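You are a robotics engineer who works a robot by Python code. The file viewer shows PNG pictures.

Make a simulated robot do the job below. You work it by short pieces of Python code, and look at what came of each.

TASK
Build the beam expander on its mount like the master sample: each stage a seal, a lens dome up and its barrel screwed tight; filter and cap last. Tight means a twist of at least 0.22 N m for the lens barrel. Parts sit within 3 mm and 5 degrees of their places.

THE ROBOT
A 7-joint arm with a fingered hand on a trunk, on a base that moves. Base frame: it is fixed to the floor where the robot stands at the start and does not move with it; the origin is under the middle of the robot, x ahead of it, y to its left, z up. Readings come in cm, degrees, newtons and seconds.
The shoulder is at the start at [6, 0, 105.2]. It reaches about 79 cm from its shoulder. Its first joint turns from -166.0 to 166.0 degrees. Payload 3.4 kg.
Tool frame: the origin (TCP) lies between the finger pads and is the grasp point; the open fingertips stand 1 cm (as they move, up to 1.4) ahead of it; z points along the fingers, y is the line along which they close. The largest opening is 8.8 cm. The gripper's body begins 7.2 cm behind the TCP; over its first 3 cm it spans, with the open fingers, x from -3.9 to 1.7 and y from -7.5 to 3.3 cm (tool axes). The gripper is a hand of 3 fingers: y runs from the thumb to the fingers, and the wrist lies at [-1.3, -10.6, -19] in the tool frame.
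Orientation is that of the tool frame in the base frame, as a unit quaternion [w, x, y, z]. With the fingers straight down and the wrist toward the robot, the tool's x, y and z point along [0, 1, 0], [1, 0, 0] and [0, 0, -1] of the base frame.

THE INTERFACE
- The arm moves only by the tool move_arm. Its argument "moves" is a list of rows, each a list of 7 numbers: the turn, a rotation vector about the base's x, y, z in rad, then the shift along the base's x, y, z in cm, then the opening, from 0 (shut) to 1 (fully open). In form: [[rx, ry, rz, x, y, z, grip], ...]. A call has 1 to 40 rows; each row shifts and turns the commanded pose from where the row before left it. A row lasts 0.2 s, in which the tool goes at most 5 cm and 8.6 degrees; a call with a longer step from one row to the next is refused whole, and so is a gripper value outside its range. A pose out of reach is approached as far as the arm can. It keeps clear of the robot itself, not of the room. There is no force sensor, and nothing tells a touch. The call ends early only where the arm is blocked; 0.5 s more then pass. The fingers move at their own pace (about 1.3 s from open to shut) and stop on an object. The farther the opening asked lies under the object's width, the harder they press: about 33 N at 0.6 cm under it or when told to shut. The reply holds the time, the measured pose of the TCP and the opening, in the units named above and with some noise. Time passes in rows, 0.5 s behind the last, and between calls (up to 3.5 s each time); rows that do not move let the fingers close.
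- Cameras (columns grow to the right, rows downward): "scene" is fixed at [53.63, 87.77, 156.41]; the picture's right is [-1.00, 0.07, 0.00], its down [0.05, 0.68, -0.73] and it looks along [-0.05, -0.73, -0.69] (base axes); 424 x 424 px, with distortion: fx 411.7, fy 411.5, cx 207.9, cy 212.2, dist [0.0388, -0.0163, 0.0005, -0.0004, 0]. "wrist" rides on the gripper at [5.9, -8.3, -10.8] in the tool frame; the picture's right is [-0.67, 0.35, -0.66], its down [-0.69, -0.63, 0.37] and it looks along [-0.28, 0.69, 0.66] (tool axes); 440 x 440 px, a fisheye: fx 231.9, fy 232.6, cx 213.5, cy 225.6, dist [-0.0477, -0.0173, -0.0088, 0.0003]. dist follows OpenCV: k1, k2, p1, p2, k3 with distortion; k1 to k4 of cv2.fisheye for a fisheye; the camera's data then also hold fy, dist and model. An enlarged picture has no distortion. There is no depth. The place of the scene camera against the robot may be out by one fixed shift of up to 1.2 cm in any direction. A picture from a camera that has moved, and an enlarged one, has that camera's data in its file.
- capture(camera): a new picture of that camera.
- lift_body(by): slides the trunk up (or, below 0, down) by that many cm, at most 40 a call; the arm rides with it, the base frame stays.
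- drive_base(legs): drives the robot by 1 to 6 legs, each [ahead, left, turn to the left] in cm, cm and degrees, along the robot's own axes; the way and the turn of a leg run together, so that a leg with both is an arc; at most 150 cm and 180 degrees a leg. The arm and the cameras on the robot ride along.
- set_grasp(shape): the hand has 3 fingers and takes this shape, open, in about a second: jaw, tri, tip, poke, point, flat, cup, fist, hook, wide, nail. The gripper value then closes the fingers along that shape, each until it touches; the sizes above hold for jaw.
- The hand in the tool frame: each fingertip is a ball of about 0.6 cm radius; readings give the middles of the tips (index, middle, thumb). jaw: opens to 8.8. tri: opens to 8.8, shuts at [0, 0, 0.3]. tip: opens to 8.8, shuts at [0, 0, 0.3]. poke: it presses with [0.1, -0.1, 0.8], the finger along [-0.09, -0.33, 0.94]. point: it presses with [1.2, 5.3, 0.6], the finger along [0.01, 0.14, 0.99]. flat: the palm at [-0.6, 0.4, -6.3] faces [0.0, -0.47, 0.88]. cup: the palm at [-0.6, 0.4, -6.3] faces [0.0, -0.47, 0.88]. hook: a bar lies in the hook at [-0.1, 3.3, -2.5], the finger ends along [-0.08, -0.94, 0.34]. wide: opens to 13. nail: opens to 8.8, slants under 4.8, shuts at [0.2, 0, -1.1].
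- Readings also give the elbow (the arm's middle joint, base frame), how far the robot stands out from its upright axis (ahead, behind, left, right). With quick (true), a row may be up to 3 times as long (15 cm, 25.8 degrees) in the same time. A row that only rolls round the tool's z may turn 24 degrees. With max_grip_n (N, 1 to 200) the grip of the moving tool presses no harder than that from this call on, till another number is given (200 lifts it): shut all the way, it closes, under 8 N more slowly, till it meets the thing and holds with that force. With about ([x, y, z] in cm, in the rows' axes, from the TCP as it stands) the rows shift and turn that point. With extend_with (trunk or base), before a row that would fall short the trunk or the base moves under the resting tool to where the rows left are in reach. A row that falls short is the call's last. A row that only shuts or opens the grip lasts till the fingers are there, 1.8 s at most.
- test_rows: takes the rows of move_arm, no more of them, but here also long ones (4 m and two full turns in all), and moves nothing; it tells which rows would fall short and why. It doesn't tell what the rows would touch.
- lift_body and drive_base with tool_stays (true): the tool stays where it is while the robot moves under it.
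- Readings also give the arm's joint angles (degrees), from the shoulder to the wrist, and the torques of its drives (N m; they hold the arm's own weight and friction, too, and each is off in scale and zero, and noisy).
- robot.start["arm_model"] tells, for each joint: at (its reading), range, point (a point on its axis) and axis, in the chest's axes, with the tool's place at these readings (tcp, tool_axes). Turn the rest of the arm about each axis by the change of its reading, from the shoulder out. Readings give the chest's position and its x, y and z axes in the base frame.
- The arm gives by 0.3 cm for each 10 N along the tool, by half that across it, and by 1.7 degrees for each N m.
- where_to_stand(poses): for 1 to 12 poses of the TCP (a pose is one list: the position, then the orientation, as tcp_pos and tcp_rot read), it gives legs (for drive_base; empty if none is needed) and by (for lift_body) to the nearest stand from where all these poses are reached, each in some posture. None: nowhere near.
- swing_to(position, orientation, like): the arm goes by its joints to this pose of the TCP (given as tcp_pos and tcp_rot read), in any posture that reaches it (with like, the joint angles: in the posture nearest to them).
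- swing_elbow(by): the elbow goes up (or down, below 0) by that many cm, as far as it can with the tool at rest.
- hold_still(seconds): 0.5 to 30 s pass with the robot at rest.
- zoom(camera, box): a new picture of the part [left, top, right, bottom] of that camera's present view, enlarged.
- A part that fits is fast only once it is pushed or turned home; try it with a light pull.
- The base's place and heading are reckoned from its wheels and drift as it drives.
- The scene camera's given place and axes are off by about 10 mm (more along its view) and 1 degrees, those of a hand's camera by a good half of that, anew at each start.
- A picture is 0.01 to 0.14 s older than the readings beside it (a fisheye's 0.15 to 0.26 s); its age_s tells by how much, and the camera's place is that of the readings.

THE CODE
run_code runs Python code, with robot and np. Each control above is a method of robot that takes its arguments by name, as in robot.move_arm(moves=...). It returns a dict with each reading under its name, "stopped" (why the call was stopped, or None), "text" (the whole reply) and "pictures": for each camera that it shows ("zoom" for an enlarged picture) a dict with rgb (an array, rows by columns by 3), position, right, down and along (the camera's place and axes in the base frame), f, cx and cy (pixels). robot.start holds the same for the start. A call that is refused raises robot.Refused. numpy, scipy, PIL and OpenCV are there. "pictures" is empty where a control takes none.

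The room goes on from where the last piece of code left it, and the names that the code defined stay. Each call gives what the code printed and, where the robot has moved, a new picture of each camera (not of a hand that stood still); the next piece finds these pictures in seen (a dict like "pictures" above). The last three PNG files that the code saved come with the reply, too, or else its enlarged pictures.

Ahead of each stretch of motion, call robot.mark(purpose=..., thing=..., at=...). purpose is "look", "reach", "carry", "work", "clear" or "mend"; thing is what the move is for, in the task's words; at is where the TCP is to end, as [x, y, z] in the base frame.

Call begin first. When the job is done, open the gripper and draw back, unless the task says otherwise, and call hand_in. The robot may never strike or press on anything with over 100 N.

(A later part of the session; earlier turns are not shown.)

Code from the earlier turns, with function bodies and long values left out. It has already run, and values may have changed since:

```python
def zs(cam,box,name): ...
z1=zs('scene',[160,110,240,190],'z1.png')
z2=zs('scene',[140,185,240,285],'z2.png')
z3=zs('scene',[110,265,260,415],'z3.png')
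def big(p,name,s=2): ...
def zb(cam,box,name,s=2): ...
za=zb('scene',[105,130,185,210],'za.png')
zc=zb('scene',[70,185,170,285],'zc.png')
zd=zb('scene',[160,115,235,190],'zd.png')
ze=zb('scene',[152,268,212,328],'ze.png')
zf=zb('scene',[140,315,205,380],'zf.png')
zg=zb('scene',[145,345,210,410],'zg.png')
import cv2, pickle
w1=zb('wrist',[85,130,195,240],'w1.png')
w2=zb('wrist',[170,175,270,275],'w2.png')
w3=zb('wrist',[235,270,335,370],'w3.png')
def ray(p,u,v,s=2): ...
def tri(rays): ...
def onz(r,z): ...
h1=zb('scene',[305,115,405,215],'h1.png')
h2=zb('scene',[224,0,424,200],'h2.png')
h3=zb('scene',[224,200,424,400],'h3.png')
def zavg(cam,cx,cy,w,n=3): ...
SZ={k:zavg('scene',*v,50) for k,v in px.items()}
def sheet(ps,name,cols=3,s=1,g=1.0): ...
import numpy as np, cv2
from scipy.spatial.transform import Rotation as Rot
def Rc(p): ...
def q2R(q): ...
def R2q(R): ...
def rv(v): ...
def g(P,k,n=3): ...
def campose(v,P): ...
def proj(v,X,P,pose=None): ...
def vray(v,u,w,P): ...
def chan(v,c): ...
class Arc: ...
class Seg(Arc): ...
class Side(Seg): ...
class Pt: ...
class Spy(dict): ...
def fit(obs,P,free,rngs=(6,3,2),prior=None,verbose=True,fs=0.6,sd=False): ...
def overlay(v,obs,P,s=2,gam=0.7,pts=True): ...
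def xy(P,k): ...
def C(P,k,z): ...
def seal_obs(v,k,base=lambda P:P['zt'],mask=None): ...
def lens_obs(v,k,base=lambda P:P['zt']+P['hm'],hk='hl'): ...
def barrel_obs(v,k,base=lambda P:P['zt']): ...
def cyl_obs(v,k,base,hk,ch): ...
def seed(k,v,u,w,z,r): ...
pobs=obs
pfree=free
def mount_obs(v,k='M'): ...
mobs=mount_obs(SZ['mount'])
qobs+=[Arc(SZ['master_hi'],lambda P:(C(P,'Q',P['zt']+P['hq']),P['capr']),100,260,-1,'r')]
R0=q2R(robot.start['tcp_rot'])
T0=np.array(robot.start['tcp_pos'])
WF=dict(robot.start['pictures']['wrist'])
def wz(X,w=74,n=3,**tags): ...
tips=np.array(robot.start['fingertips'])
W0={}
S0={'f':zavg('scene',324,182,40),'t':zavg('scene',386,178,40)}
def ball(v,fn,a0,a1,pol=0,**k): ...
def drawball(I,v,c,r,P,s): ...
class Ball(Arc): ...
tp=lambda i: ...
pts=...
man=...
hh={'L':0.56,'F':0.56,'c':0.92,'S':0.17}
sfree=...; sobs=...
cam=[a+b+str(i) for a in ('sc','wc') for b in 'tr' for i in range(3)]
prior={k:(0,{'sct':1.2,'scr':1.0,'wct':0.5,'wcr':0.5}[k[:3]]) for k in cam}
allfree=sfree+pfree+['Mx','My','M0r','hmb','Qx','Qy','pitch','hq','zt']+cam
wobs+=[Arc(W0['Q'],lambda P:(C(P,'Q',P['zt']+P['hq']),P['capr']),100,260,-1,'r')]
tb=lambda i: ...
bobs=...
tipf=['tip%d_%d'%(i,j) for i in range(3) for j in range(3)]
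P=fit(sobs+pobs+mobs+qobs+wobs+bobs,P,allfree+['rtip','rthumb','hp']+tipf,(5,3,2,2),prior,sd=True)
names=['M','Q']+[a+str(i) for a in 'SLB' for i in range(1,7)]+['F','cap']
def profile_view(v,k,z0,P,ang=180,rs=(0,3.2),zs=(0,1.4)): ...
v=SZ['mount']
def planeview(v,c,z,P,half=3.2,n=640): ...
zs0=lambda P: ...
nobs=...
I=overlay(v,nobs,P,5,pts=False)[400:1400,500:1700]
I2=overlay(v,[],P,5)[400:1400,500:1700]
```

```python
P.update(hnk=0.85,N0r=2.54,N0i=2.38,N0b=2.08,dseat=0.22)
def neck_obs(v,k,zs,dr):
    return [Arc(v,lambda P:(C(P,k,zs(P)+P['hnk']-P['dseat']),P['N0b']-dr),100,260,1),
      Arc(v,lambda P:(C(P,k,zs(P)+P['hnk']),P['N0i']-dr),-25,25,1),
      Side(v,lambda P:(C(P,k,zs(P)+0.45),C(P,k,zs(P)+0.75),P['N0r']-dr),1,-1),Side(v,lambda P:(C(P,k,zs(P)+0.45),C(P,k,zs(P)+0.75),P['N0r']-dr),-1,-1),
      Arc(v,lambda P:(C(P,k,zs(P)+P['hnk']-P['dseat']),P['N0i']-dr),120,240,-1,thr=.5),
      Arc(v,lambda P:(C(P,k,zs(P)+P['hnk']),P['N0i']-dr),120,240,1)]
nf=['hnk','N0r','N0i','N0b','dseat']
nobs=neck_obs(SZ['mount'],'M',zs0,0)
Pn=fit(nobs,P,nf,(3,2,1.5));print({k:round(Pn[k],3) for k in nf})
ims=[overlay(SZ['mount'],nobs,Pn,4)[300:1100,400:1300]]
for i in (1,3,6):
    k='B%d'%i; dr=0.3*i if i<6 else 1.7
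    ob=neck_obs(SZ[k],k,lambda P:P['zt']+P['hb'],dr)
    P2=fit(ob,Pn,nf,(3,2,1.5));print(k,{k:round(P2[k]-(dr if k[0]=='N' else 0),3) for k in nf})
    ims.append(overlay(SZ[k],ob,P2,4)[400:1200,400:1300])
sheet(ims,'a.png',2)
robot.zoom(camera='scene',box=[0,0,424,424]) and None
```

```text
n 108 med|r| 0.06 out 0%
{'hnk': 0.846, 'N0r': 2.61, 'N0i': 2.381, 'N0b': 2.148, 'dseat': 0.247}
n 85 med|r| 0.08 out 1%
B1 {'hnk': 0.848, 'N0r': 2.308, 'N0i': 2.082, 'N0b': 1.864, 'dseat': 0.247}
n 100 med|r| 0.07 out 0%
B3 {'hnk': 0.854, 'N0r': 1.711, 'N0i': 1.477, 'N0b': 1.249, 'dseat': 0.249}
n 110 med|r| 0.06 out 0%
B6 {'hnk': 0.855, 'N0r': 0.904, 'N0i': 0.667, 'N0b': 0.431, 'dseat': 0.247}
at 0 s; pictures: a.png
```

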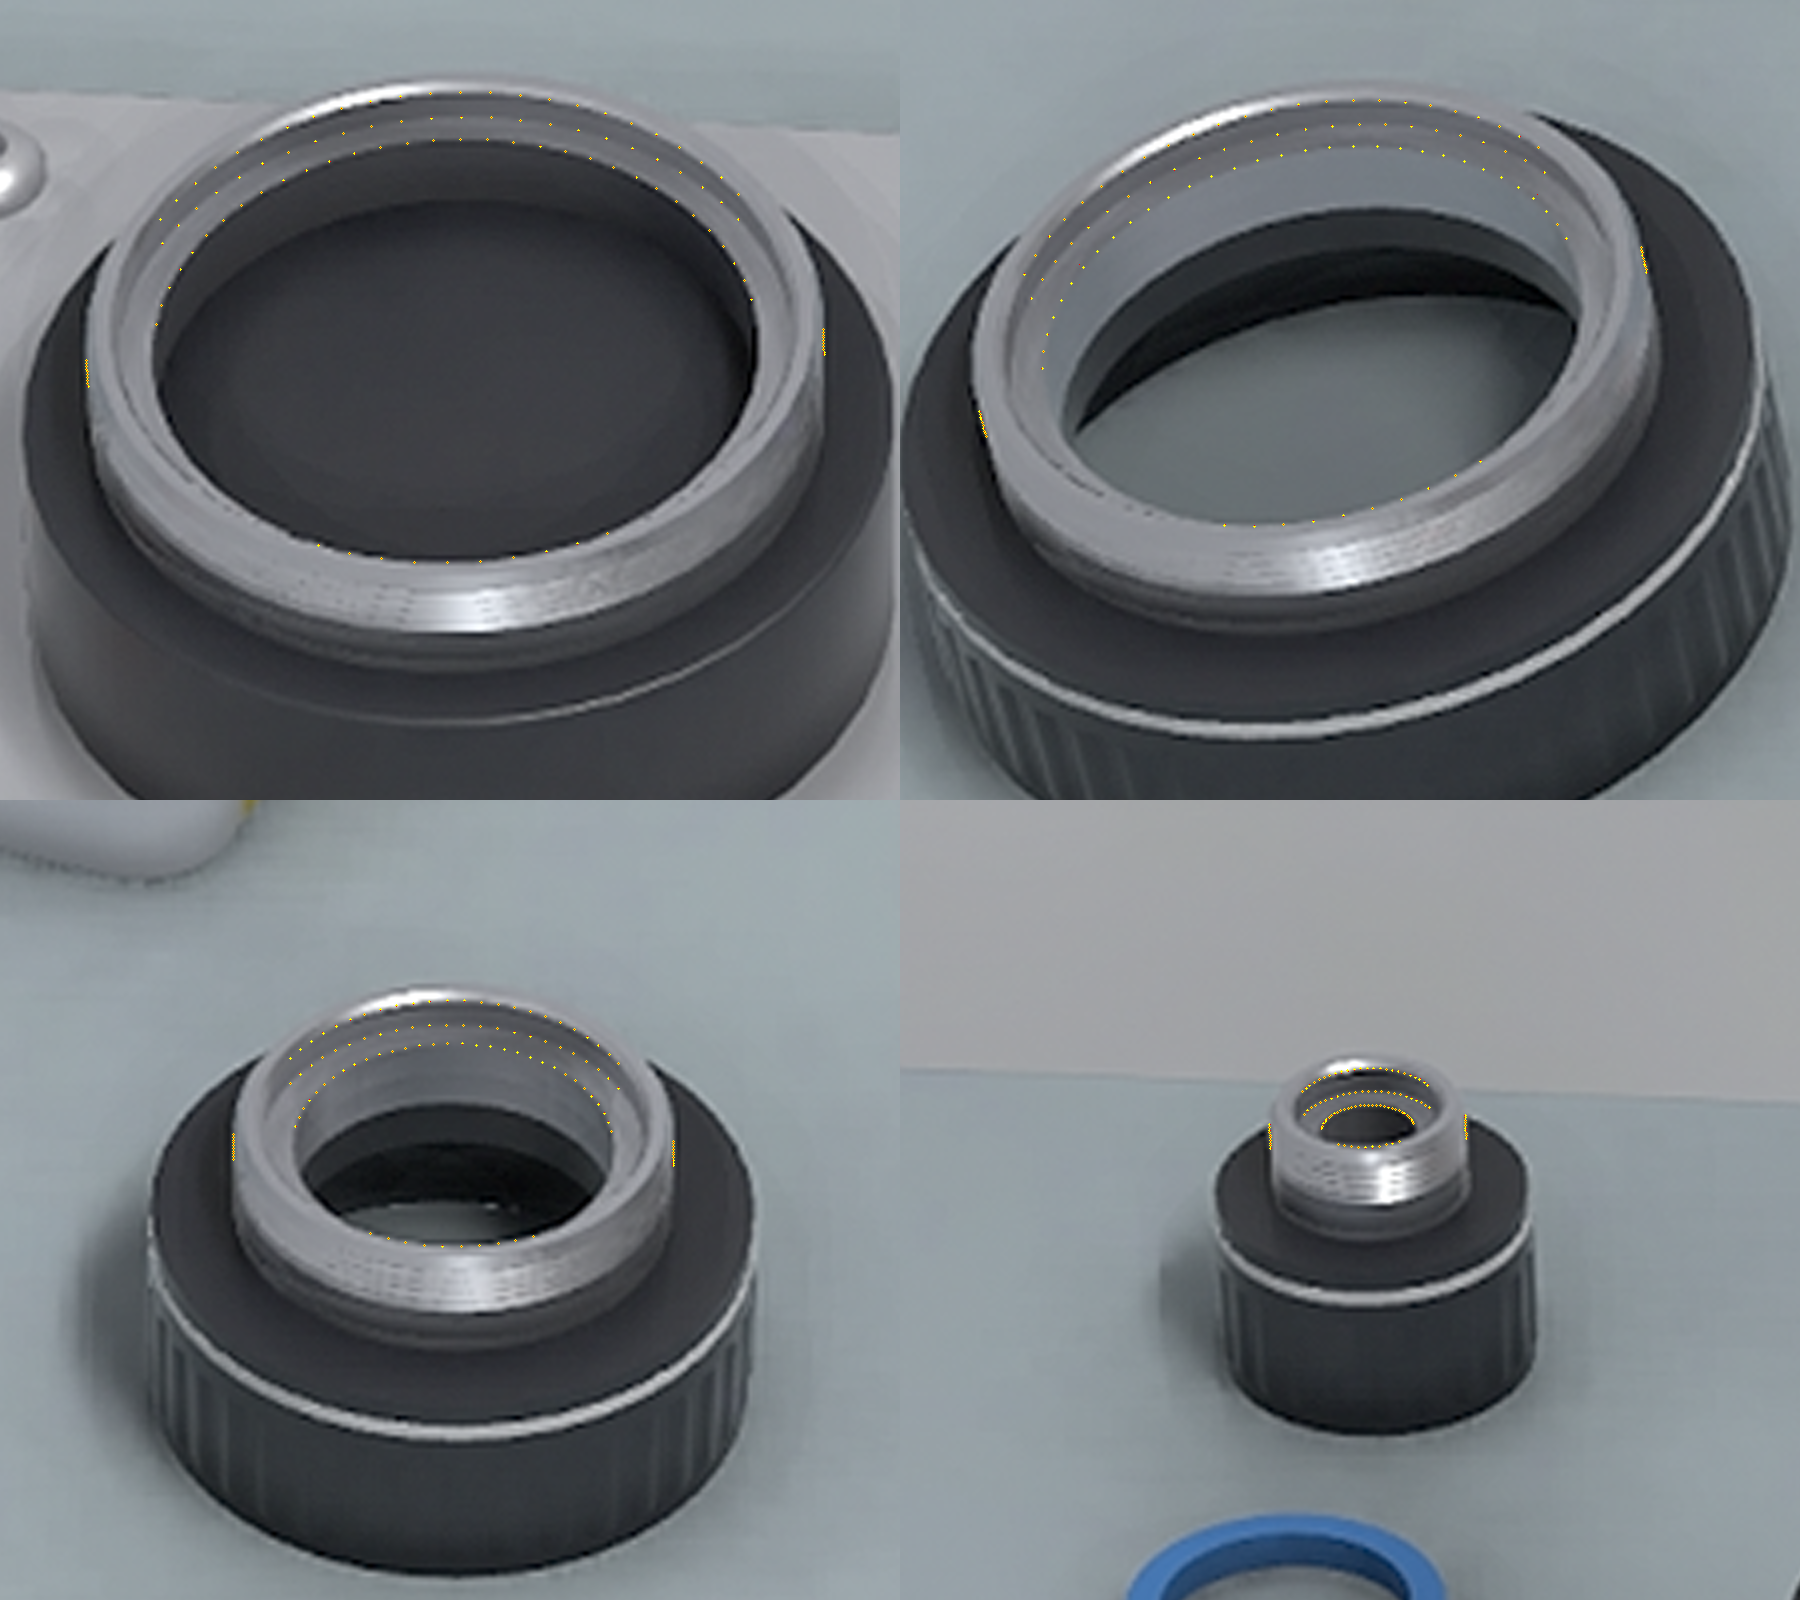

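```python
P.update(hnk=0.85,N0r=2.60,N0i=2.38,N0b=2.15,dseat=0.25)
for z in (h1,h2,h3,za,zc,zd,ze,zf,zg,z1,z2,z3): z['cam']='scene'
for z in (w1,w2,w3): z['cam']='wrist'
print('edge',onz(vray(h2,87/2,604/2,P),85.3),onz(vray(h3,83/2,840/2,P),85.3))
print('back corner',onz(vray(za,117/2,86/2,P),85.3),'back edge',onz(vray(zc,2/2,497/2,P),85.3),onz(vray(zc,213/2,2/2,P),85.3))
print('chest front',onz(vray(h2,362/2,664/2,P),89.5),onz(vray(h3,470/2,110/2,P),89.5))
print('floor wall',onz(vray(h3,90/2,207/2,P),0),onz(vray(h3,590/2,233/2,P),0))
print('rail',onz(vray(zc,582/2,160/2,P),85.6),onz(vray(w1,604/2,110/2,P),85.6))
AM=robot.start['arm_model']
q0=np.radians(AM['at']);AX=np.array(AM['axis'],float);AX/=np.linalg.norm(AX,axis=1)[:,None];PT=np.array(AM['point'],float);LIM=np.array(AM['range'],float)
def fk(q,full=False):
    R=np.eye(3);t=np.zeros(3);axs=[];pts_=[]
    for i in range(7):
        axs.append(R@AX[i]);pts_.append(R@PT[i]+t)
        D=rv(AX[i]*(q[i]-q0[i]));t=R@(PT[i]-D@PT[i])+t;R=R@D
    p=R@np.array(AM['tcp'])+t;Rt=R@np.array(AM['tool_axes']).T
    return (p,Rt,np.array(axs),np.array(pts_)) if full else (p,Rt)
Rdown=np.array([[0,1,0],[1,0,0],[0,0,-1.]]).T
def Ryaw(psi): return rv([0,0,np.radians(psi)])@Rdown
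def ik(p,R,q,chest,it=60,null=0.05):
    q=q.copy();p=np.array(p)-chest
    for _ in range(it):
        pp,RR,ax,pt=fk(q,True)
        e=np.r_[(p-pp)/30,Rot.from_matrix(R@RR.T).as_rotvec()]
        J=np.r_[np.cross(ax,pp-pt).T/30,ax.T]
        Ji=J.T@np.linalg.inv(J@J.T+1e-4*np.eye(6))
        n=(np.degrees(q)-LIM.mean(1))/((LIM[:,1]-LIM[:,0])/2)
        gq=-(n**5); gq[2]-=0.3*q[2]
        dq=Ji@e+(np.eye(7)-Ji@J)@gq*null
        q+=dq/max(1,abs(dq).max()/0.2); q=np.clip(q,np.radians(LIM[:,0]),np.radians(LIM[:,1]))
    return q,np.linalg.norm(e),pt[3]+chest
for bx,by in [(12,14),(16,14)]:
    chest=np.array([bx,by,105.16])
    for zz in (90,101):
        q,e,el=ik([52.8,17.4,zz],Ryaw(0),q0,chest,200);qs=q.copy()
        print(bx,by,zz)
        for sg in (1,-1):
            q=qs.copy()
            for psi in range(0,200,10):
                q,e,el=ik([52.8,17.4,zz],Ryaw(sg*psi),q,chest,15)
                if psi%30==0: print('  ',sg*psi,np.degrees(q).round(0),round(e,3),el.round(0))
```

```text
edge [ 34.018 -24.264  85.3  ] [44.915 56.836 85.3  ]
back corner [ 75.56  -29.942  85.3  ] back edge [81.928 17.226 85.3  ] [78.984 -5.357 85.3  ]
chest front [17.427 -9.119 89.5  ] [18.472 19.582 89.5  ]
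floor wall [ 24.401 -56.324   0.   ] [-35.015 -48.123   0.   ]
rail [66.154  3.904 85.6  ] [72.956 54.722 85.6  ]
12 14 90
   0 [-16.  -2. -10. 144. -73.   4.  77.] 0.0 [ 20.  14. 131.]
   30 [-90. -41. -89. 139. -66.  19.  19.] 0.0 [ 21.  -3. 125.]
   60 [-95. -66. -90. 128. -52.  41. -30.] 0.0 [ 23. -10. 116.]
   90 [-105.  -70.  -93.  115.  -39.   59.  -66.] 0.0 [ 28.  -9. 114.]
   120 [-117.  -71.  -97.  102.  -35.   78.  -91.] 0.0 [ 32.  -7. 113.]
   150 [-129.  -72.  -99.   92.  -38.   95. -113.] 0.0 [ 36.  -3. 113.]
   180 [-138.  -71. -100.   89.  -45.  107. -135.] 0.0 [ 39.  -0. 113.]
   0 [-16.  -2. -10. 144. -73.   4.  77.] 0.0 [ 20.  14. 131.]
   -30 [-18.   1.  -1. 140. -68.  28. 106.] 0.0 [ 22.  15. 131.]
   -60 [-23.  10.   1. 129. -52.  49. 121.] 0.0 [ 25.  17. 130.]
   -90 [-26.  20.  -3. 116. -36.  66. 134.] 0.0 [ 29.  19. 129.]
   -120 [-29.  29. -12. 102. -19.  79. 146.] 0.0 [ 32.  21. 126.]
   -150 [-31.  36. -23.  93.   0.  88. 157.] 0.0 [ 34.  22. 124.]
   -180 [-33.  42. -37.  89.  21.  95. 170.] 0.0 [ 36.  23. 123.]
12 14 101
   0 [-35. -21. -25. 135. -29.  29.  29.] 0.0 [ 14.   9. 131.]
   30 [-58. -26. -54. 131.  -7.  31. -26.] 0.0 [ 15.   4. 129.]
   60 [-81. -34. -77. 121.  -2.  47. -59.] 0.0 [ 19.  -0. 127.]
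   90 [-101.  -48.  -87.  107.  -13.   67.  -74.] 0.0 [ 25.  -4. 123.]
   120 [-116.  -60.  -87.   94.  -23.   89.  -89.] 0.0 [ 31.  -5. 118.]
   150 [-129.  -64.  -89.   85.  -29.  107. -109.] 0.0 [ 36.  -2. 117.]
   180 [-139.  -58.  -96.   81.  -33.  115. -136.] 0.057 [ 37.   2. 119.]
   0 [-35. -21. -25. 135. -29.  29.  29.] 0.0 [ 14.   9. 131.]
   -30 [-20. -14.  -2. 132. -41.  43.  73.] 0.0 [ 15.  13. 131.]
   -60 [-19.  -4.   4. 122. -41.  64. 102.] 0.0 [ 20.  15. 131.]
   -90 [-21.   8.   2. 108. -34.  82. 124.] 0.0 [ 24.  16. 131.]
   -120 [-24.  18.  -6.  95. -22.  96. 141.] 0.0 [ 28.  18. 129.]
   -150 [-27.  26. -18.  85.  -6. 105. 158.] 0.0 [ 31.  19. 127.]
   -180 [-34.  33. -40.  81.  17. 110. 172.] 0.017 [ 33.  21. 126.]
16 14 90
   0 [-17. -12. -10. 147. -74.   6.  78.] 0.223 [ 20.  13. 131.]
   30 [-75. -36. -78. 147. -58.  15.  13.] 0.047 [ 22.  -1. 127.]
   60 [-85. -62. -87. 137. -49.  38. -32.] 0.0 [ 24.  -9. 117.]
   90 [-97. -66. -91. 124. -36.  56. -66.] 0.0 [ 28.  -9. 115.]
   120 [-110.  -67.  -95.  112.  -32.   74.  -91.] 0.0 [ 33.  -8. 115.]
   150 [-122.  -68.  -98.  104.  -35.   91. -111.] 0.0 [ 38.  -5. 114.]
   180 [-131.  -68.  -99.  101.  -42.  103. -131.] 0.0 [ 41.  -2. 114.]
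   0 [-17. -12. -10. 147. -74.   6.  78.] 0.223 [ 20.  13. 131.]
   -30 [-17.  -6.   4. 147. -68.  30. 109.] 0.053 [ 23.  14. 131.]
   -60 [-21.   3.   5. 138. -52.  50. 125.] 0.0 [ 27.  16. 131.]
   -90 [-25.  13.   1. 125. -37.  65. 138.] 0.0 [ 31.  18. 130.]
   -120 [-28.  22.  -8. 113. -20.  76. 150.] 0.0 [ 34.  19. 128.]
   -150 [-32.  28. -21. 104.  -2.  84. 161.] 0.0 [ 36.  21. 127.]
   -180 [-37.  34. -37. 101.  19.  90. 171.] 0.0 [ 37.  22. 125.]
16 14 101
   0 [-36. -32. -24. 143. -36.  34.  36.] 0.0 [ 14.   6. 129.]
   30 [-55. -39. -48. 139. -23.  35. -11.] 0.0 [ 16.   0. 127.]
   60 [-73. -46. -66. 129. -16.  49. -46.] 0.0 [ 20.  -4. 124.]
   90 [-91. -52. -78. 117. -16.  67. -70.] 0.0 [ 26.  -6. 122.]
   120 [-107.  -57.  -83.  105.  -20.   86.  -89.] 0.0 [ 32.  -6. 120.]
   150 [-120.  -60.  -86.   97.  -25.  103. -108.] 0.0 [ 36.  -4. 118.]
   180 [-130.  -59.  -89.   94.  -31.  115. -130.] 0.0 [ 39.  -1. 119.]
   0 [-36. -32. -24. 143. -36.  34.  36.] 0.0 [ 14.   6. 129.]
   -30 [-21. -23.  -1. 139. -41.  46.  75.] 0.0 [ 15.  11. 130.]
   -60 [-18. -12.   8. 129. -40.  65. 104.] 0.0 [ 20.  14. 131.]
   -90 [-18.   0.   7. 117. -33.  82. 126.] 0.0 [ 25.  15. 131.]
   -120 [-20.  10.   0. 106. -22.  95. 145.] 0.0 [ 29.  17. 130.]
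   -150 [-24.  17. -12.  97.  -8. 102. 163.] 0.0 [ 32.  18. 129.]
   -180 [-40.  23. -42.  94.  13. 106. 172.] 0.059 [ 33.  20. 128.]
at 0 s; pictures: none, as the robot has not moved
```

```python
def tr(rows):
    r=robot.test_rows(moves=[list(map(float,x)) for x in rows]); return r['text']
for dz in (0,7):
  for zz in (90,101):
    d=np.array([52.8-9,17.4-10,zz+dz])-T0
    rows=[[0,0,np.radians(20),*d,1]]+[[0,0,np.radians(20),0,0,0,1]]*6+[[0,0,np.radians(-20),0,0,0,1]]*16
    print(dz,zz,tr(rows)[:700]);print()
for bx,by,cz in [(9,10,105.16),(9,10,98)]:
    chest=np.array([bx,by,cz])
    for zz in (90,101):
        q,e,el=ik([52.8,17.4,zz],Ryaw(10),q0,chest,200);qs=q.copy()
        print(bx,by,cz,zz)
        for sg in (1,-1):
            q=qs.copy()
            for psi in range(0,160,10):
                q,e,el=ik([52.8,17.4,zz],Ryaw(10+sg*psi),q,chest,15)
                if psi%50==0: print('  ',10+sg*psi,np.degrees(q).round(0),round(e,3),el.round(0))
```

```text
0 90 every row is in reach
fingertips at the last pose, as now bent (base frame): [[39.0, 6.7, 89.7], [38.9, 8.1, 89.6], [48.9, 7.2, 89.8]]

0 101 would fall short: row 23 (row 23: joint 6, 7 at its end (1 is at the shoulder); short by 0.2 cm and 3.0 degrees; another posture of the arm reaches the last pose; with extend_with the robot looks for a place from which the rows are in reach)
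fingertips at the last pose, as now bent (base frame): [[39.0, 6.7, 100.7], [38.9, 8.1, 100.6], [48.9, 7.2, 100.8]]

7 90 every row is in reach
fingertips at the last pose, as now bent (base frame): [[39.0, 6.7, 96.7], [38.9, 8.1, 96.6], [48.9, 7.2, 96.8]]

7 101 would fall short: row 21, 22, 23 (row 21: joint 6 at its end (1 is at the shoulder); short by 0.2 cm and 4.0 degrees; the last pose is in reach with the trunk moved by 5.0 cm; with extend_with the robot looks for a place from which the rows are in reach)
fingertips at the last pose, as now bent (base frame): [[39.0, 6.7, 107.7], [38.9, 8.1, 107.6], [48.9, 7.2, 107.8]]

9 10 105.16 90
   10 [-15.   5.  -6. 136.  22.   2. -22.] 0.0 [ 21.  11. 131.]
   60 [  30.   17.   28.  122.   48.   35. -102.] 0.0 [ 25.   6. 129.]
   110 [  20.   32.   22.   98.   25.   67. -123.] 0.0 [ 31.   5. 125.]
   160 [  13.   45.   28.   79.   -0.   91. -147.] 0.0 [ 36.   7. 121.]
   10 [-15.   5.  -6. 136.  22.   2. -22.] 0.0 [ 21.  11. 131.]
   -40 [-94.  41. -79. 127.  15.  26.  53.] 0.0 [ 17.  28. 124.]
   -90 [-77.  50. -67. 104.  10.  64. 101.] 0.0 [ 23.  30. 121.]
   -140 [-52.  52. -50.  82.  16.  93. 140.] 0.0 [ 31.  25. 120.]
9 10 105.16 101
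   10 [-35. -11. -24. 128. -11.  26.   8.] 0.0 [ 14.   8. 131.]
   60 [-35.   3. -40. 115.  44.  54. -89.] 0.0 [ 20.  10. 131.]
   110 [ -10.   21.  -15.   91.   38.   88. -124.] 0.0 [ 28.  11. 128.]
   160 [   2.   35.   12.   71.   11.  107. -150.] 0.0 [ 33.  10. 125.]
   10 [-35. -11. -24. 128. -11.  26.   8.] 0.0 [ 14.   8. 131.]
   -40 [-22.  -2.   3. 119. -43.  53.  88.] 0.0 [ 17.  11. 131.]
   -90 [-28.  17.  -1.  96. -32.  86. 124.] 0.0 [ 25.  15. 129.]
   -140 [-32.  33. -19.  74.  -6. 107. 152.] 0.0 [ 30.  18. 125.]
9 10 98 90
   10 [-34.  -7. -24. 132.  -8.  18.   6.] 0.0 [ 16.   9. 124.]
   60 [-27.   7. -33. 119.  50.  50. -96.] 0.0 [ 21.  11. 124.]
   110 [  -6.   24.  -11.   94.   38.   82. -127.] 0.0 [ 29.  11. 120.]
   160 [   3.   37.   14.   75.   10.  101. -151.] 0.0 [ 33.  10. 117.]
   10 [-34.  -7. -24. 132.  -8.  18.   6.] 0.0 [ 16.   9. 124.]
   -40 [-23.   2.   2. 123. -47.  48.  95.] 0.0 [ 19.  12. 124.]
   -90 [-29.  20.  -3. 100. -32.  80. 127.] 0.0 [ 26.  16. 121.]
   -140 [-33.  36. -20.  78.  -5. 101. 153.] 0.0 [ 31.  18. 117.]
9 10 98 101
   10 [-38. -16. -24. 118. -12.  40.   9.] 0.0 [ 13.   6. 124.]
   60 [-39.  -2. -42. 106.  35.  62. -76.] 0.0 [ 18.   9. 124.]
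   110 [ -11.   19.  -18.   81.   39.   98. -117.] 0.0 [ 27.  11. 122.]
   160 [   3.   34.   15.   59.   12.  115. -145.] 0.097 [ 32.  10. 118.]
   10 [-38. -16. -24. 118. -12.  40.   9.] 0.0 [ 13.   6. 124.]
   -40 [-23.  -6.   2. 110. -37.  64.  78.] 0.0 [ 16.  10. 124.]
   -90 [-27.  14.  -1.  87. -33.  96. 118.] 0.0 [ 24.  14. 122.]
   -140 [-32.  32. -22.  63.  -7. 115. 148.] 0.097 [ 30.  18. 118.]
at 0 s; pictures: scene, wrist
```

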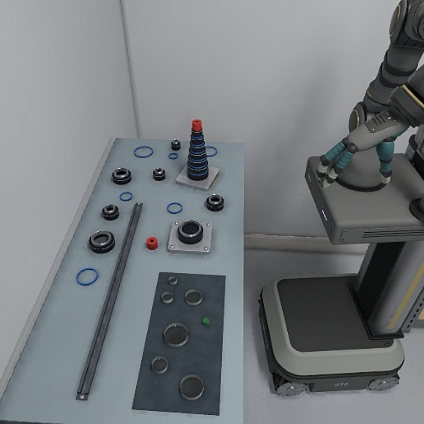

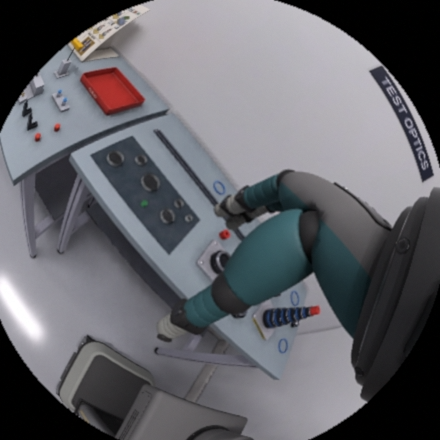

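```python
LOG=[]
class St: pass
st=St()
def upd(r,label=''):
    st.r=r; st.p=np.array(r['tcp_pos'],float); st.R=q2R(r['tcp_rot']); st.tips=np.array(r['fingertips']); st.q=np.radians(r['joint angles'])
    st.chest=np.array(r['chest position']); st.w=r['gripper_width']
    LOG.append((label,{k:v for k,v in r.items() if k not in('pictures',)}))
    return r
robot.mark(purpose='reach',thing='seal of stage 1',at=[66.2,-21.0,86.2])
r=upd(robot.drive_base(legs=[[9,10,0]]),'drive');print(r['text'])
r=upd(robot.lift_body(by=-5),'lift');print(r['text'])
```

```text
time: 1.8
tcp_pos: [35.35, 47.18, 117.14]
tcp_rot: [0.001, 0.707, 0.707, 0.0]
gripper_width: 8.78
shape: jaw
fingertips: [[0.53, 4.91, 0.15], [-0.91, 5.07, 0.29], [0.02, -5.06, 0.13]]
joint angles: [-86.4, 6.6, -12.7, 79.7, -34.2, 83.5, 74.7]
joint torques: [0.18, -5.22, -0.95, -5.34, -0.64, -0.22, 0.06]
elbow: [16.45, 15.98, 130.79]
trunk travel left (down, up): [-52.5, 6.5]
robot x, y, heading: [9.3, 10.09, -0.3]
stands out: [32.5, 27.3, 44.9, 26.8]
chest position: [9.06, 10.26, 105.15]
chest axes: [[1.0, -0.0008, 0.0008], [0.0008, 1.0, -0.001], [-0.0008, 0.001, 1.0]]
time: 3.1
tcp_pos: [35.34, 47.06, 112.18]
tcp_rot: [0.001, 0.707, 0.707, 0.0]
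gripper_width: 8.78
shape: jaw
fingertips: [[0.53, 4.91, 0.15], [-0.91, 5.07, 0.29], [0.02, -5.06, 0.13]]
joint angles: [-86.5, 6.5, -12.8, 80.1, -34.2, 83.3, 74.8]
joint torques: [0.44, -4.59, -1.02, -5.3, -0.59, -0.24, 0.06]
elbow: [16.32, 16.09, 125.73]
trunk travel left (down, up): [-47.5, 11.5]
robot x, y, heading: [9.29, 10.08, -0.3]
stands out: [32.5, 27.3, 44.9, 26.8]
chest position: [9.0, 10.08, 100.46]
chest axes: [[1.0, -0.0007, 0.0007], [0.0007, 1.0, -0.0011], [-0.0007, 0.0011, 1.0]]
at 3 s; pictures: scene, wrist
```

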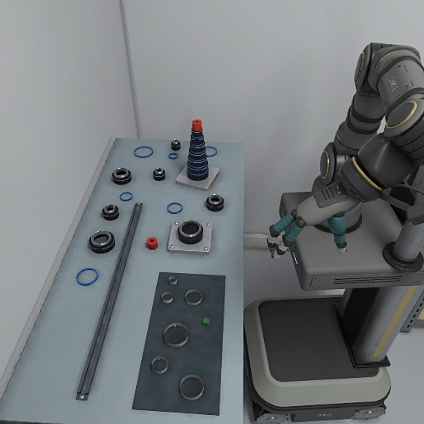

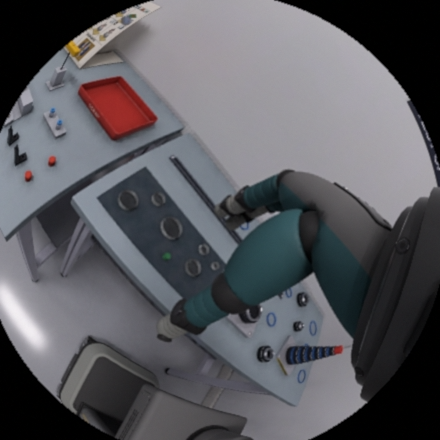

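```python
stops={}
def newstop(name):
    stops[name]=dict(p=st.p.copy(),R=st.R.copy(),tips=st.tips.copy(),q=st.q.copy(),w=st.w)
    f=dict(robot.capture(camera='wrist')['pictures']['wrist']);f['cam']='wrist';stops[name]['f']=f
    st.stop=name;st.f=f
    for i in range(3): prior[name+'_t%d'%i]=(0,0.06);prior[name+'_r%d'%i]=(0,0.1)
    return name
def stf(name): return [name+'_'+a+str(i) for a in 'tr' for i in range(3)]
def wz(X,w=74,n=3):
    u=proj(st.f,X,P)[0]; u=np.clip(u,w/2,440-w/2)
    p=zavg('wrist',u[0],u[1],w,n);p.update(st=st.stop+'_',tcp=st.p.copy());return p
SF=dict(robot.start['pictures']['scene']);SF['cam']='scene'
def sz(X,w=50,n=3):
    u=proj(SF,X,P)[0]; u=np.clip(u,w/2,424-w/2); return zavg('scene',u[0],u[1],w,n)
def toolpose(name,P):
    s=stops[name]; return s['p']+g(P,name+'_t'),rv(np.radians(g(P,name+'_r')))@s['R']
def tipw(name,i,P):
    p,R=toolpose(name,P); return p+R@(stops[name]['tips'][i]+g(P,'tip%d_'%i))
newstop('s1')
print(st.f['position'], st.p+st.R@np.array([5.9,-8.3,-10.8]))
print(st.R.T@(st.f['position']-st.p), R0.T@(WF['position']-T0))
print(Rc(st.f)@st.R, Rc(WF)@R0)
W1={k:wz(C(P,k,85.7 if k!='Q' else 93),50 if k!='Q' else 74) for k in ['L1','L2','L3','L4','L5','L6','F','S1','S2','S4','S5','B2','B3','B5','Q']}
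S1={'f':sz(tipw('s1',0,P),40),'t':sz(tipw('s1',2,P),40)}
hh_=zb('scene',[260,130,400,270],'h.png')
sheet([W1[k] for k in W1],'b.png',5,g=0.7)
```

```text
[ 27.03  53.17 122.89] [ 27.025  52.975 122.96 ]
[  6.095  -8.295 -10.73 ] [  5.9    -8.25  -10.747]
[[-0.67   0.348 -0.656]
 [-0.685 -0.63   0.365]
 [-0.287  0.694  0.66 ]] [[-0.673  0.347 -0.654]
 [-0.683 -0.631  0.369]
 [-0.285  0.694  0.661]]
at 3 s; pictures: h.png
```

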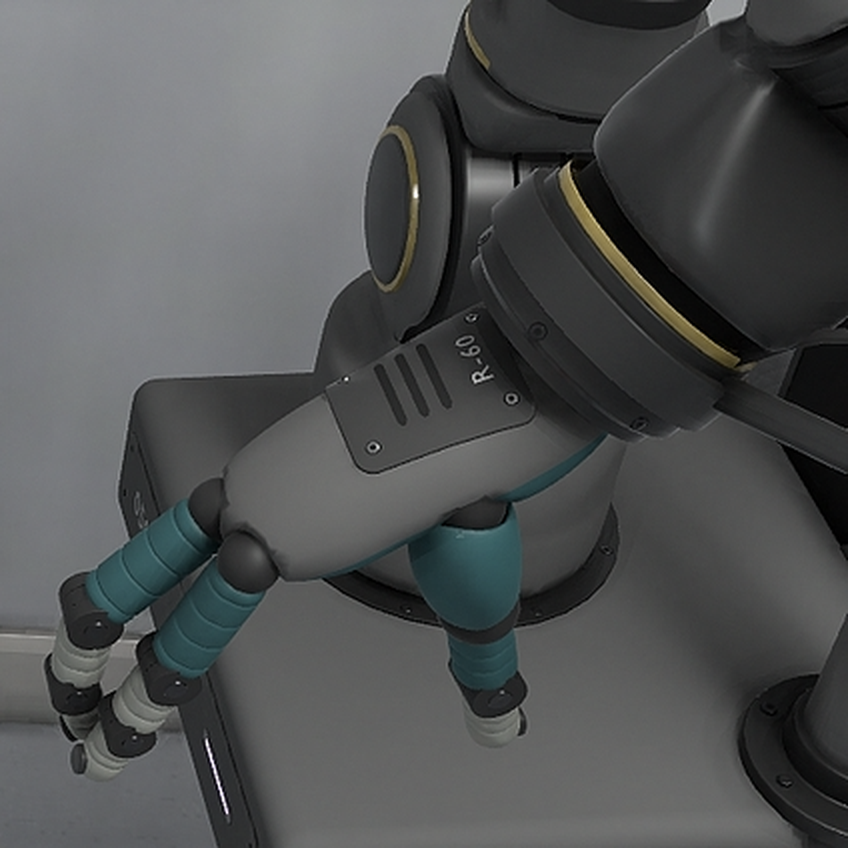

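```python
for k in list(W1)[:5]: print(W1[k]['position'],W1[k]['along'],W1[k]['age_s'])
print(seen['wrist']['position'],seen['wrist']['along'])
for k in list(W0)[:3]: print(W0[k]['position'],W0[k]['along'])
print([ (repr(x)) for x in W1['L1']['position']],[repr(x) for x in W1['L1']['along']])
hh_=zb('scene',[344,130,424,210],'h.png')
sheet([W1[k] for k in W1],'b.png',5,g=0.7)
```

```text
[ 27.03  53.17 122.89] [ 0.695 -0.287 -0.659] 0.232
[ 27.03  53.17 122.89] [ 0.695 -0.287 -0.659] 0.232
[ 27.03  53.17 122.89] [ 0.695 -0.287 -0.659] 0.232
[ 27.03  53.17 122.89] [ 0.695 -0.287 -0.659] 0.232
[ 27.03  53.17 122.89] [ 0.695 -0.287 -0.659] 0.232
[ 27.03  53.17 122.89] [ 0.695 -0.287 -0.659]
[ 17.91  43.15 127.96] [ 0.694 -0.286 -0.66 ]
[ 17.91  43.15 127.96] [ 0.694 -0.286 -0.66 ]
[ 17.91  43.15 127.96] [ 0.694 -0.286 -0.66 ]
['np.float64(27.03)', 'np.float64(53.17)', 'np.float64(122.89)'] ['np.float64(0.6951)', 'np.float64(-0.2874)', 'np.float64(-0.659)']
at 3 s; pictures: h.png
```

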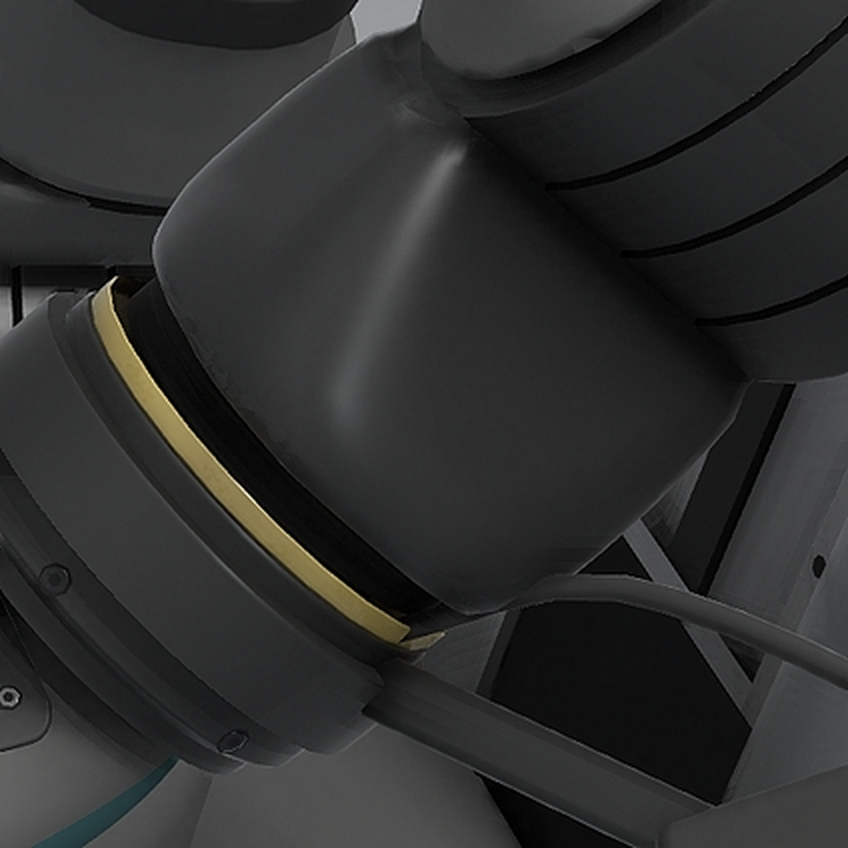

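```python
stops['s0']=dict(p=T0,R=R0,tips=tips,f=WF,w=8.77)
def updAC():
    global A_,c_
    Ms=[Rc(s['f'])@s['R'] for s in stops.values()]; A_=Rot.from_matrix(np.array(Ms)).mean().as_matrix()
    cs=[(Rc(s['f']).T@A_).T@(s['f']['position']-s['p']) for s in stops.values()]
    c_=(np.sum(cs,0)+3*np.array([5.9,-8.3,-10.8]))/(len(cs)+3)
    for s in stops.values():
        s['Rc']=Rc(s['f']).T@A_; s['pc']=s['f']['position']-s['Rc']@c_
updAC();print(A_,c_)
def toolpose(name,P):
    s=stops[name]; p=s['pc']+g(P,name+'_t');R=rv(np.radians(g(P,name+'_r')))@s['Rc']
    if name=='s0':
        D=rv(np.radians(g(P,'b0r')));c=np.array([54.,19.,85.]);p=c+D@(p-c)+g(P,'b0t');R=D@R
    return p,R
for v in W0.values(): v['base']='b0'
tb=lambda n,i:(lambda P:(tipw(n,i,P),P['rtip' if i<2 else 'rthumb']))
bobs=[Ball(W0['f'],tb('s0',0),90,230,0,thr=.5),Ball(W0['f'],tb('s0',1),60,220,0,thr=.5),Ball(W0['t'],tb('s0',2),150,220,-1,thr=.5),
      Ball(S0['f'],tb('s0',0),20,110,-1,thr=.5),Ball(S0['t'],tb('s0',2),40,170,-1,thr=.5),
      Ball(S1['f'],tb('s1',0),20,110,0,thr=.5),Ball(S1['t'],tb('s1',2),40,170,-1,thr=.5)]
for o in bobs: o.w=0.3
w1obs=[]
for k in ['L1','L2','L3','L4','L5','L6']: w1obs+=lens_obs(W1[k],k)
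for k in ['S1','S2','S4','S5']: w1obs+=seal_obs(W1[k],k)
for k in ['B2','B3','B5']: w1obs+=barrel_obs(W1[k],k)
w1obs+=cyl_obs(W1['F'],'F',lambda P:P['zt']+P['hm'],'hf','g')
def master_obs(v,a=55):
    ob=[]
    for i in range(1,7):
        zb_=lambda P,i=i:P['zt']+P['hmb']+P['hs']+(i-1)*P['pitch']
        ob+=[Arc(v,lambda P,i=i,zb_=zb_:(C(P,'Q',zb_(P)+P['hw']),P['B%dr'%i]),-a,a,'ridge')]
    return ob+[Arc(v,lambda P:(C(P,'Q',P['zt']+P['hq']),P['capr']),100,260,-1,'r')]
w1obs+=master_obs(W1['Q'])
P1=fit(w1obs,P,stf('s1'),(8,5,3,2));print({k:round(P1[k],3) for k in stf('s1')})
sheet([overlay(W1[k],w1obs,P1,1) for k in W1],'b.png',5)
robot.zoom(camera='scene',box=[0,0,424,424]) and None
```

```text
[[-0.671  0.347 -0.655]
 [-0.684 -0.63   0.367]
 [-0.286  0.694  0.661]] [  5.939  -8.289 -10.775]
n 1401 med|r| 0.22 out 1%
{'s1_t0': 0.182, 's1_t1': 0.09, 's1_t2': 0.188, 's1_r0': 0.061, 's1_r1': 0.043, 's1_r2': -0.202}
at 3 s; pictures: none, as the robot has not moved
```

```python
P.update({k:P1[k] for k in stf('s1')})
for k in ['b0t0','b0t1','b0r2']: prior[k]=(0,0.3)
for k in ['b0t2']: prior[k]=(0,0.08)
for k in ['b0r0','b0r1']: prior[k]=(0,0.05)
for i in range(3): prior['s1_t%d'%i]=(0,0.03);prior['s1_r%d'%i]=(0,0.04)
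b0f=['b0t0','b0t1','b0t2','b0r0','b0r1','b0r2']
OBS=sobs+pobs+mobs+nobs+qobs+wobs+bobs+w1obs
for o in OBS: o.search(P,3)
FREE=allfree+['rtip','rthumb','hp','hm']+tipf+b0f+stf('s1')
P=fit(OBS,P,FREE,(0,0,3,2),prior,sd=True)
def report(P):
    print({k:(round(P[k],3),round(P['_sd'].get(k,0),3)) for k in cam+b0f+['zt','hm','rtip','rthumb','hp','hs','hl','hb','hw','hc','hf','hmb','pitch','hq']})
    print('tips',np.array([g(P,'tip%d_'%i) for i in range(3)]).round(3).tolist())
    print('; '.join('%s %.2f %.2f d%.3f'%(k,*xy(P,k),2*P.get(k+'ro',P.get(k+'r',0))) for k in names))
report(P)
```

```text
n 4956 med|r| 0.11 out 1%
{'sct0': (0.683, 0.195), 'sct1': (-0.81, 0.065), 'sct2': (-1.139, 0.115), 'scr0': (-1.046, 0.026), 'scr1': (0.198, 0.185), 'scr2': (0.313, 0.171), 'wct0': (0.381, 0.037), 'wct1': (0.273, 0.055), 'wct2': (-0.153, 0.042), 'wcr0': (0.852, 0.167), 'wcr1': (-0.117, 0.096), 'wcr2': (0.169, 0.166), 'b0t0': (-0.031, 0.061), 'b0t1': (-0.026, 0.057), 'b0t2': (-0.129, 0.034), 'b0r0': (-0.076, 0.032), 'b0r1': (0.001, 0.033), 'b0r2': (0.156, 0.041), 'zt': (84.886, 0.067), 'hm': (0.27, 0.012), 'rtip': (0.584, 0.016), 'rthumb': (0.613, 0.024), 'hp': (1.222, 0.021), 'hs': (0.395, 0.006), 'hl': (0.924, 0.004), 'hb': (1.783, 0.013), 'hw': (1.507, 0.004), 'hc': (1.912, 0.018), 'hf': (0.93, 0.014), 'hmb': (3.058, 0.019), 'pitch': (2.209, 0.004), 'hq': (18.201, 0.034)}
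tips [[0.028, -0.004, -0.022], [-0.016, -0.029, 0.023], [-0.01, 0.034, 0.002]]
M 52.68 17.36 d6.057; Q 49.81 -7.13 d6.030; S1 66.21 -21.10 d5.914; S2 45.82 -20.15 d5.302; S3 76.09 27.81 d4.706; S4 56.59 5.97 d4.108; S5 69.80 0.40 d3.509; S6 56.94 -18.28 d2.909; L1 56.31 43.97 d4.703; L2 53.60 54.48 d4.099; L3 52.59 35.32 d3.505; L4 59.38 50.01 d2.902; L5 58.16 35.01 d2.299; L6 57.00 30.57 d1.698; B1 73.93 18.01 d5.903; B2 71.59 -7.71 d5.304; B3 45.77 5.51 d4.697; B4 73.04 7.57 d4.106; B5 60.92 -7.98 d3.492; B6 56.06 -22.98 d2.898; F 50.29 41.45 d1.288; cap 61.92 19.33 d2.489
at 3 s; pictures: none, as the robot has not moved
```

```python
from scipy.spatial.transform import Slerp
def smooth_path(pts,rad):
    pts=[np.array(p,float) for p in pts]; out=[pts[0]]
    for i in range(1,len(pts)-1):
        a,b,c=pts[i-1],pts[i],pts[i+1]; r=rad[i-1] if hasattr(rad,'__len__') else rad
        la=np.linalg.norm(a-b);lc=np.linalg.norm(c-b)
        ra=min(r,la*(0.5 if i>1 else 0.8));rc=min(r,lc*(0.5 if i<len(pts)-2 else 0.8))
        A=b+(a-b)*ra/la;Cc=b+(c-b)*rc/lc
        for t in np.linspace(0,1,14): out.append((1-t)**2*A+2*t*(1-t)*b+t*t*Cc)
    out.append(pts[-1]); out=np.array(out)
    s=np.r_[0,np.cumsum(np.linalg.norm(np.diff(out,axis=0),axis=1))]+np.arange(len(out))*1e-9
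    t=np.linspace(0,s[-1],300); return np.array([np.interp(t,s,out[:,j]) for j in range(3)]).T,s[-1]
def sstep(u,a,b):
    x=np.clip((u-a)/(b-a),0,1); return 0.5*x+0.5*x*x*(3-2*x)
def yaw_of(R): return float(np.degrees(np.arctan2(R[1,1],R[0,1])))
def traj(pts,R1=None,g1=None,rad=8,rspan=(0.05,0.92),gspan=(0.1,0.7),vmax=4.2,v0=0.8,v1=0.5,acc=1.1,dpsi=None,p0=None,Rs=None,g0=None):
    p0=st.cp if p0 is None else p0; Rs=st.cR if Rs is None else Rs; g0=st.g if g0 is None else g0
    R1=Rs if R1 is None else R1; g1=g0 if g1 is None else g1
    X,L=smooth_path([p0]+list(pts),rad); u=np.linspace(0,1,300)
    if dpsi is None: dpsi=(yaw_of(R1)-yaw_of(Rs)+180)%360-180
    dl=Rot.from_matrix((rv([0,0,np.radians(dpsi)])@Rs).T@R1).as_rotvec()
    f=sstep(u,*rspan); tot=np.hypot(dpsi,np.degrees(np.linalg.norm(dl)))
    ds=np.maximum(np.maximum(L/299,np.diff(f)*tot*vmax/8.0),1e-9); S=np.r_[0,np.cumsum(ds)]
    v=np.minimum(vmax,np.minimum(np.sqrt(v0**2+2*acc*S),np.sqrt(v1**2+2*acc*(S[-1]-S))))
    T=np.r_[0,np.cumsum(ds/((v[1:]+v[:-1])/2))]; n=max(1,int(np.ceil(T[-1])))
    uu=np.interp(np.linspace(0,T[-1],n+1),T,u)[1:]
    out=[]
    for x in uu:
        k=float(sstep(x,*rspan))
        out.append((np.array([np.interp(x,u,X[:,j]) for j in range(3)]),rv([0,0,np.radians(dpsi*k)])@Rs@rv(dl*k),g0+(g1-g0)*float(np.clip((x-gspan[0])/(gspan[1]-gspan[0]),0,1))))
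    return out
def torows(T):
    rows=[];p=st.cp;R=st.cR
    for pp,RR,gg in T:
        rows.append([float(x) for x in np.r_[Rot.from_matrix(RR@R.T).as_rotvec(),pp-p,min(1,max(0,gg))]]);p=pp;R=RR
    return rows
st.tower=P['zt']+P['hmb']+0.85; st.held=0
def spheres(w):
    h=w/2+0.6
    S=[(0.5,h,0.3,.7),(-.9,h,.3,.7),(0,-h,.3,.7),(1,h+.5,-2,.9),(-1.3,h+.5,-2,.9),(1.2,max(h,3.8),-4.5,1),(-1.5,max(h,3.8),-4.5,1),(0,-h-.3,-2.5,.9),(0,-4.5,-6.5,1.5),
       (-.5,1,-8.5,2.6),(-1.3,-3.5,-11.5,3.5),(-1.3,-6.5,-13.7,4.8),(-1.3,-10.6,-19,6),(6.2,-9,-11.5,3.5)]
    if st.held: S.append((0,0,0,st.held))
    return np.array(S,float)
def conedist(X,c,top,r0,r1):
    z=np.clip(X[:,2],85,top); r=r0+(r1-r0)*np.clip((z-88)/(103-88),0,1)
    return np.hypot(np.maximum(np.hypot(X[:,0]-c[0],X[:,1]-c[1])-r,0),np.maximum(X[:,2]-top,0))
WN=np.array([0.991,-0.134,0]);WD=WN@np.array([82.0,17.2,0])
def check(T,q=None,arm=True):
    q=st.q.copy() if q is None else q; res={'master':99,'tower':99,'wall':99,'reach':0,'j6':999}; who={}
    for i,(p,R,gg) in enumerate(T):
        S=spheres(8.8*gg if not st.held else 2*st.held); X=p+S[:,:3]@R.T; r=S[:,3]; wr=p+R@np.array([-1.3,-10.6,-19])
        res['reach']=max(res['reach'],np.linalg.norm(wr-st.chest-np.array([6.08,-.11,0])))
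        if arm:
            q,e,el=ik(p,R,q,st.chest,6); res['j6']=min(res['j6'],abs(np.degrees(q[5])))
            X=np.r_[X,[wr+(el-wr)*t for t in (.2,.4,.6,.8,1)]]; r=np.r_[r,[5.5,5.5,6,6.5,6.5]]
        ds={'master':conedist(X,xy(P,'Q'),103.2,3.1,1.3)-r,'wall':WD-X@WN-r}
        d=conedist(X,xy(P,'M'),st.tower,3.1,1.3)-r
        if np.hypot(*(p[:2]-xy(P,'M')))<2.5: d[:9]=99; d[14:15 if st.held else 14]=99
        ds['tower']=d
        for k,d in ds.items():
            if d.min()<res[k]: res[k]=float(d.min());who[k]=(i,int(d.argmin()))
    return {k:round(float(x),1) for k,x in res.items()},who
def run(T,label='',test=True,show=True,**kw):
    r=None
    while T:
        Tn,T=T[:40],T[40:]; rows=torows(Tn)
        if test:
            t=robot.test_rows(moves=rows)['text']
            if not t.startswith('every row'): print('NOT RUN',t); return None
        r=robot.move_arm(moves=rows,**kw); st.cp,st.cR,st.g=Tn[-1]; upd(r,label)
        if r['stopped']: print('STOPPED',r['stopped']); break
    if show: print(label,'t',r['time'],'tcp',st.p,'err',(st.p-st.cp).round(2),'rot err',np.degrees(Rot.from_matrix(st.R@st.cR.T).as_rotvec()).round(2),'w',st.w,'tips',st.tips.tolist(),'q',r['joint angles'],'tq',r['joint torques'])
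    return r
st.cp=stops['s1']['pc'].copy();st.cR=Ryaw(0);st.g=1.0
print(st.cp,np.degrees(Rot.from_matrix(stops['s1']['Rc']@Ryaw(0).T).as_rotvec()))
tg=np.r_[xy(P,'S1'),89.5]
for via in ([62,2,106],[64,0,104],[66,0,102]):
  for psi in (0,10):
    T=traj([via,np.r_[tg[:2],99],tg],Ryaw(psi),7.4/8.8,rad=[20,8])
    print(via,psi,len(T),check(T),robot.test_rows(moves=torows(T))['text'][:150])
```

```text
[ 35.333  47.198 112.143] [-0.198 -0.056  0.03 ]
[62, 2, 106] 0 23 ({'master': 5.7, 'tower': 17.7, 'wall': 4.7, 'reach': 53.2, 'j6': 44.3}, {'master': (22, 13), 'wall': (21, 4), 'tower': (10, 2)}) every row is in reach
fingertips at the last pose, as now bent (base frame): [[71.2, -20.8, 89.4], [71.3, -22.2, 89.3], [61.3, -21.2, 89.4]]
[62, 2, 106] 10 23 ({'master': 6.4, 'tower': 17.7, 'wall': 4.6, 'reach': 54.6, 'j6': 45.6}, {'master': (22, 13), 'wall': (21, 4), 'tower': (10, 2)}) every row is in reach
fingertips at the last pose, as now bent (base frame): [[71.0, -19.9, 89.4], [71.3, -21.3, 89.3], [61.3, -22.1, 89.4]]
[64, 0, 104] 0 23 ({'master': 4.0, 'tower': 16.5, 'wall': 4.7, 'reach': 53.2, 'j6': 42.8}, {'master': (22, 15), 'wall': (21, 4), 'tower': (10, 2)}) every row is in reach
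fingertips at the last pose, as now bent (base frame): [[71.2, -20.7, 89.3], [71.3, -22.1, 89.2], [61.3, -21.2, 89.4]]
[64, 0, 104] 10 23 ({'master': 6.4, 'tower': 16.5, 'wall': 4.6, 'reach': 54.6, 'j6': 43.3}, {'master': (22, 13), 'wall': (21, 4), 'tower': (10, 2)}) every row is in reach
fingertips at the last pose, as now bent (base frame): [[71.0, -19.9, 89.3], [71.4, -21.3, 89.2], [61.4, -22.1, 89.4]]
[66, 0, 102] 0 23 ({'master': 4.2, 'tower': 15.1, 'wall': 4.7, 'reach': 53.3, 'j6': 40.4}, {'master': (22, 15), 'wall': (21, 4), 'tower': (11, 2)}) every row is in reach
fingertips at the last pose, as now bent (base frame): [[71.2, -20.7, 89.4], [71.3, -22.1, 89.3], [61.3, -21.2, 89.5]]
[66, 0, 102] 10 23 ({'master': 4.1, 'tower': 15.2, 'wall': 4.6, 'reach': 54.6, 'j6': 40.8}, {'master': (22, 16), 'wall': (21, 4), 'tower': (10, 2)}) every row is in reach
fingertips at the last pose, as now bent (base frame): [[71.0, -19.9, 89.4], [71.3, -21.2, 89.3], [61.3, -22.1, 89.5]]
at 3 s; pictures: scene, wrist
```

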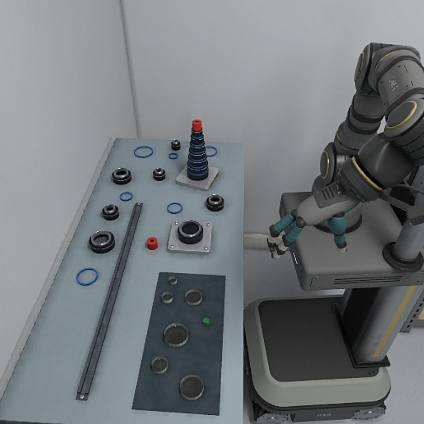

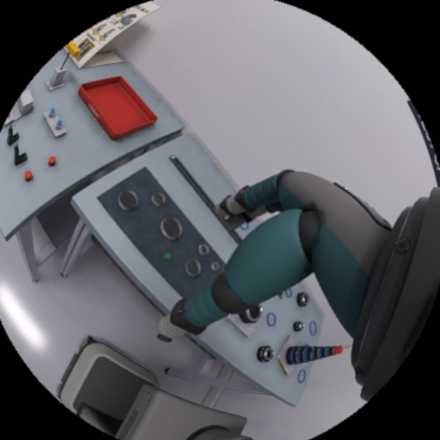

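```python
tg=np.r_[xy(P,'S1'),88.3]
robot.mark(purpose='reach',thing='seal of stage 1',at=[66.2,-21.1,85.8])
T=traj([[62,2,106],np.r_[tg[:2],99],tg],Ryaw(8),7.0/8.8,rad=[20,8])
run(T,'hover S1')
newstop('s2');updAC()
print(stops['s2']['pc']-st.cp,np.degrees(Rot.from_matrix(stops['s2']['Rc']@st.cR.T).as_rotvec()))
W2={'S1':wz(C(P,'S1',85.1),110),'f':wz(tipw('s2',0,P),50),'t':wz(tipw('s2',2,P),50)}
for k in ['B2','B4','B1','S5','S3','B6']: W2[k]=wz(C(P,k,85.8),74)
S2={'f':sz(st.p,60)}
ob=seal_obs(W2['S1'],'S1')+sum([barrel_obs(W2[k],k) for k in ['B2','B4','B1','B6']],[])+seal_obs(W2['S5'],'S5')+seal_obs(W2['S3'],'S3')
ob+=[Ball(W2['f'],tb('s2',0),90,230,0,thr=.5),Ball(W2['f'],tb('s2',1),60,220,0,thr=.5),Ball(W2['t'],tb('s2',2),150,220,-1,thr=.5)]+[Ball(S2['f'],tb('s2',i),20,160) for i in range(3)]
sheet([overlay(v,ob,P,1.2) for v in list(W2.values())+[S2['f']]],'a.png',4)
```

```text
hover S1 t 8.5 tcp [ 66.41 -21.29  88.23] err [ 0.2  -0.19 -0.07] rot err [ 0.01 -0.16  0.03] w 6.89 tips [[0.48, 4.11, 0.25], [-0.93, 4.03, 0.28], [0.03, -4.14, 0.23]] q [-111.1, -71.2, -107.7, 56.2, -46.4, 53.4, -31.1] tq [-0.01, 9.24, 2.63, -2.08, 0.16, -0.41, 0.04]
[ 0.19  -0.152 -0.035] [ 0.054 -0.149  0.096]
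at 8 s; pictures: scene, wrist
```

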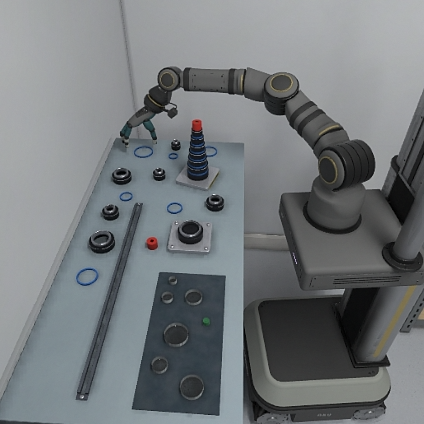

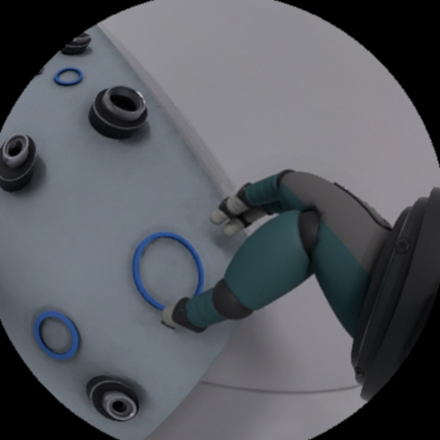

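```python
sheet([overlay(v,ob,P,1.1) for v in list(W2.values())+[S2['f']]],'a.png',4)
print(st.r['elbow'],st.r['chest position'])
q=stops['s1']['q'].copy()
for p,R,_ in T: q,e,el=ik(p,R,q,st.chest,6,null=0)
print(np.degrees(q).round(0),el)
q=stops['s1']['q'].copy()
for p,R,_ in T: q,e,el=ik(p,R,q,st.chest,6)
print(np.degrees(q).round(0),el)
print(fk(st.q)[0]+st.chest)
z=zb('scene',[110,50,290,230],'b.png',2)
```

```text
[27.18, -12.35, 107.31] [9.1, 9.91, 100.15]
[-111.  -69. -110.   58.  -43.   52.  -31.] [ 26.916 -12.214 108.383]
[-109.  -76.  -97.   58.  -59.   57.  -26.] [ 26.564 -13.174 105.86 ]
[ 66.512 -21.318  88.163]
at 8 s; pictures: a.png, b.png
```

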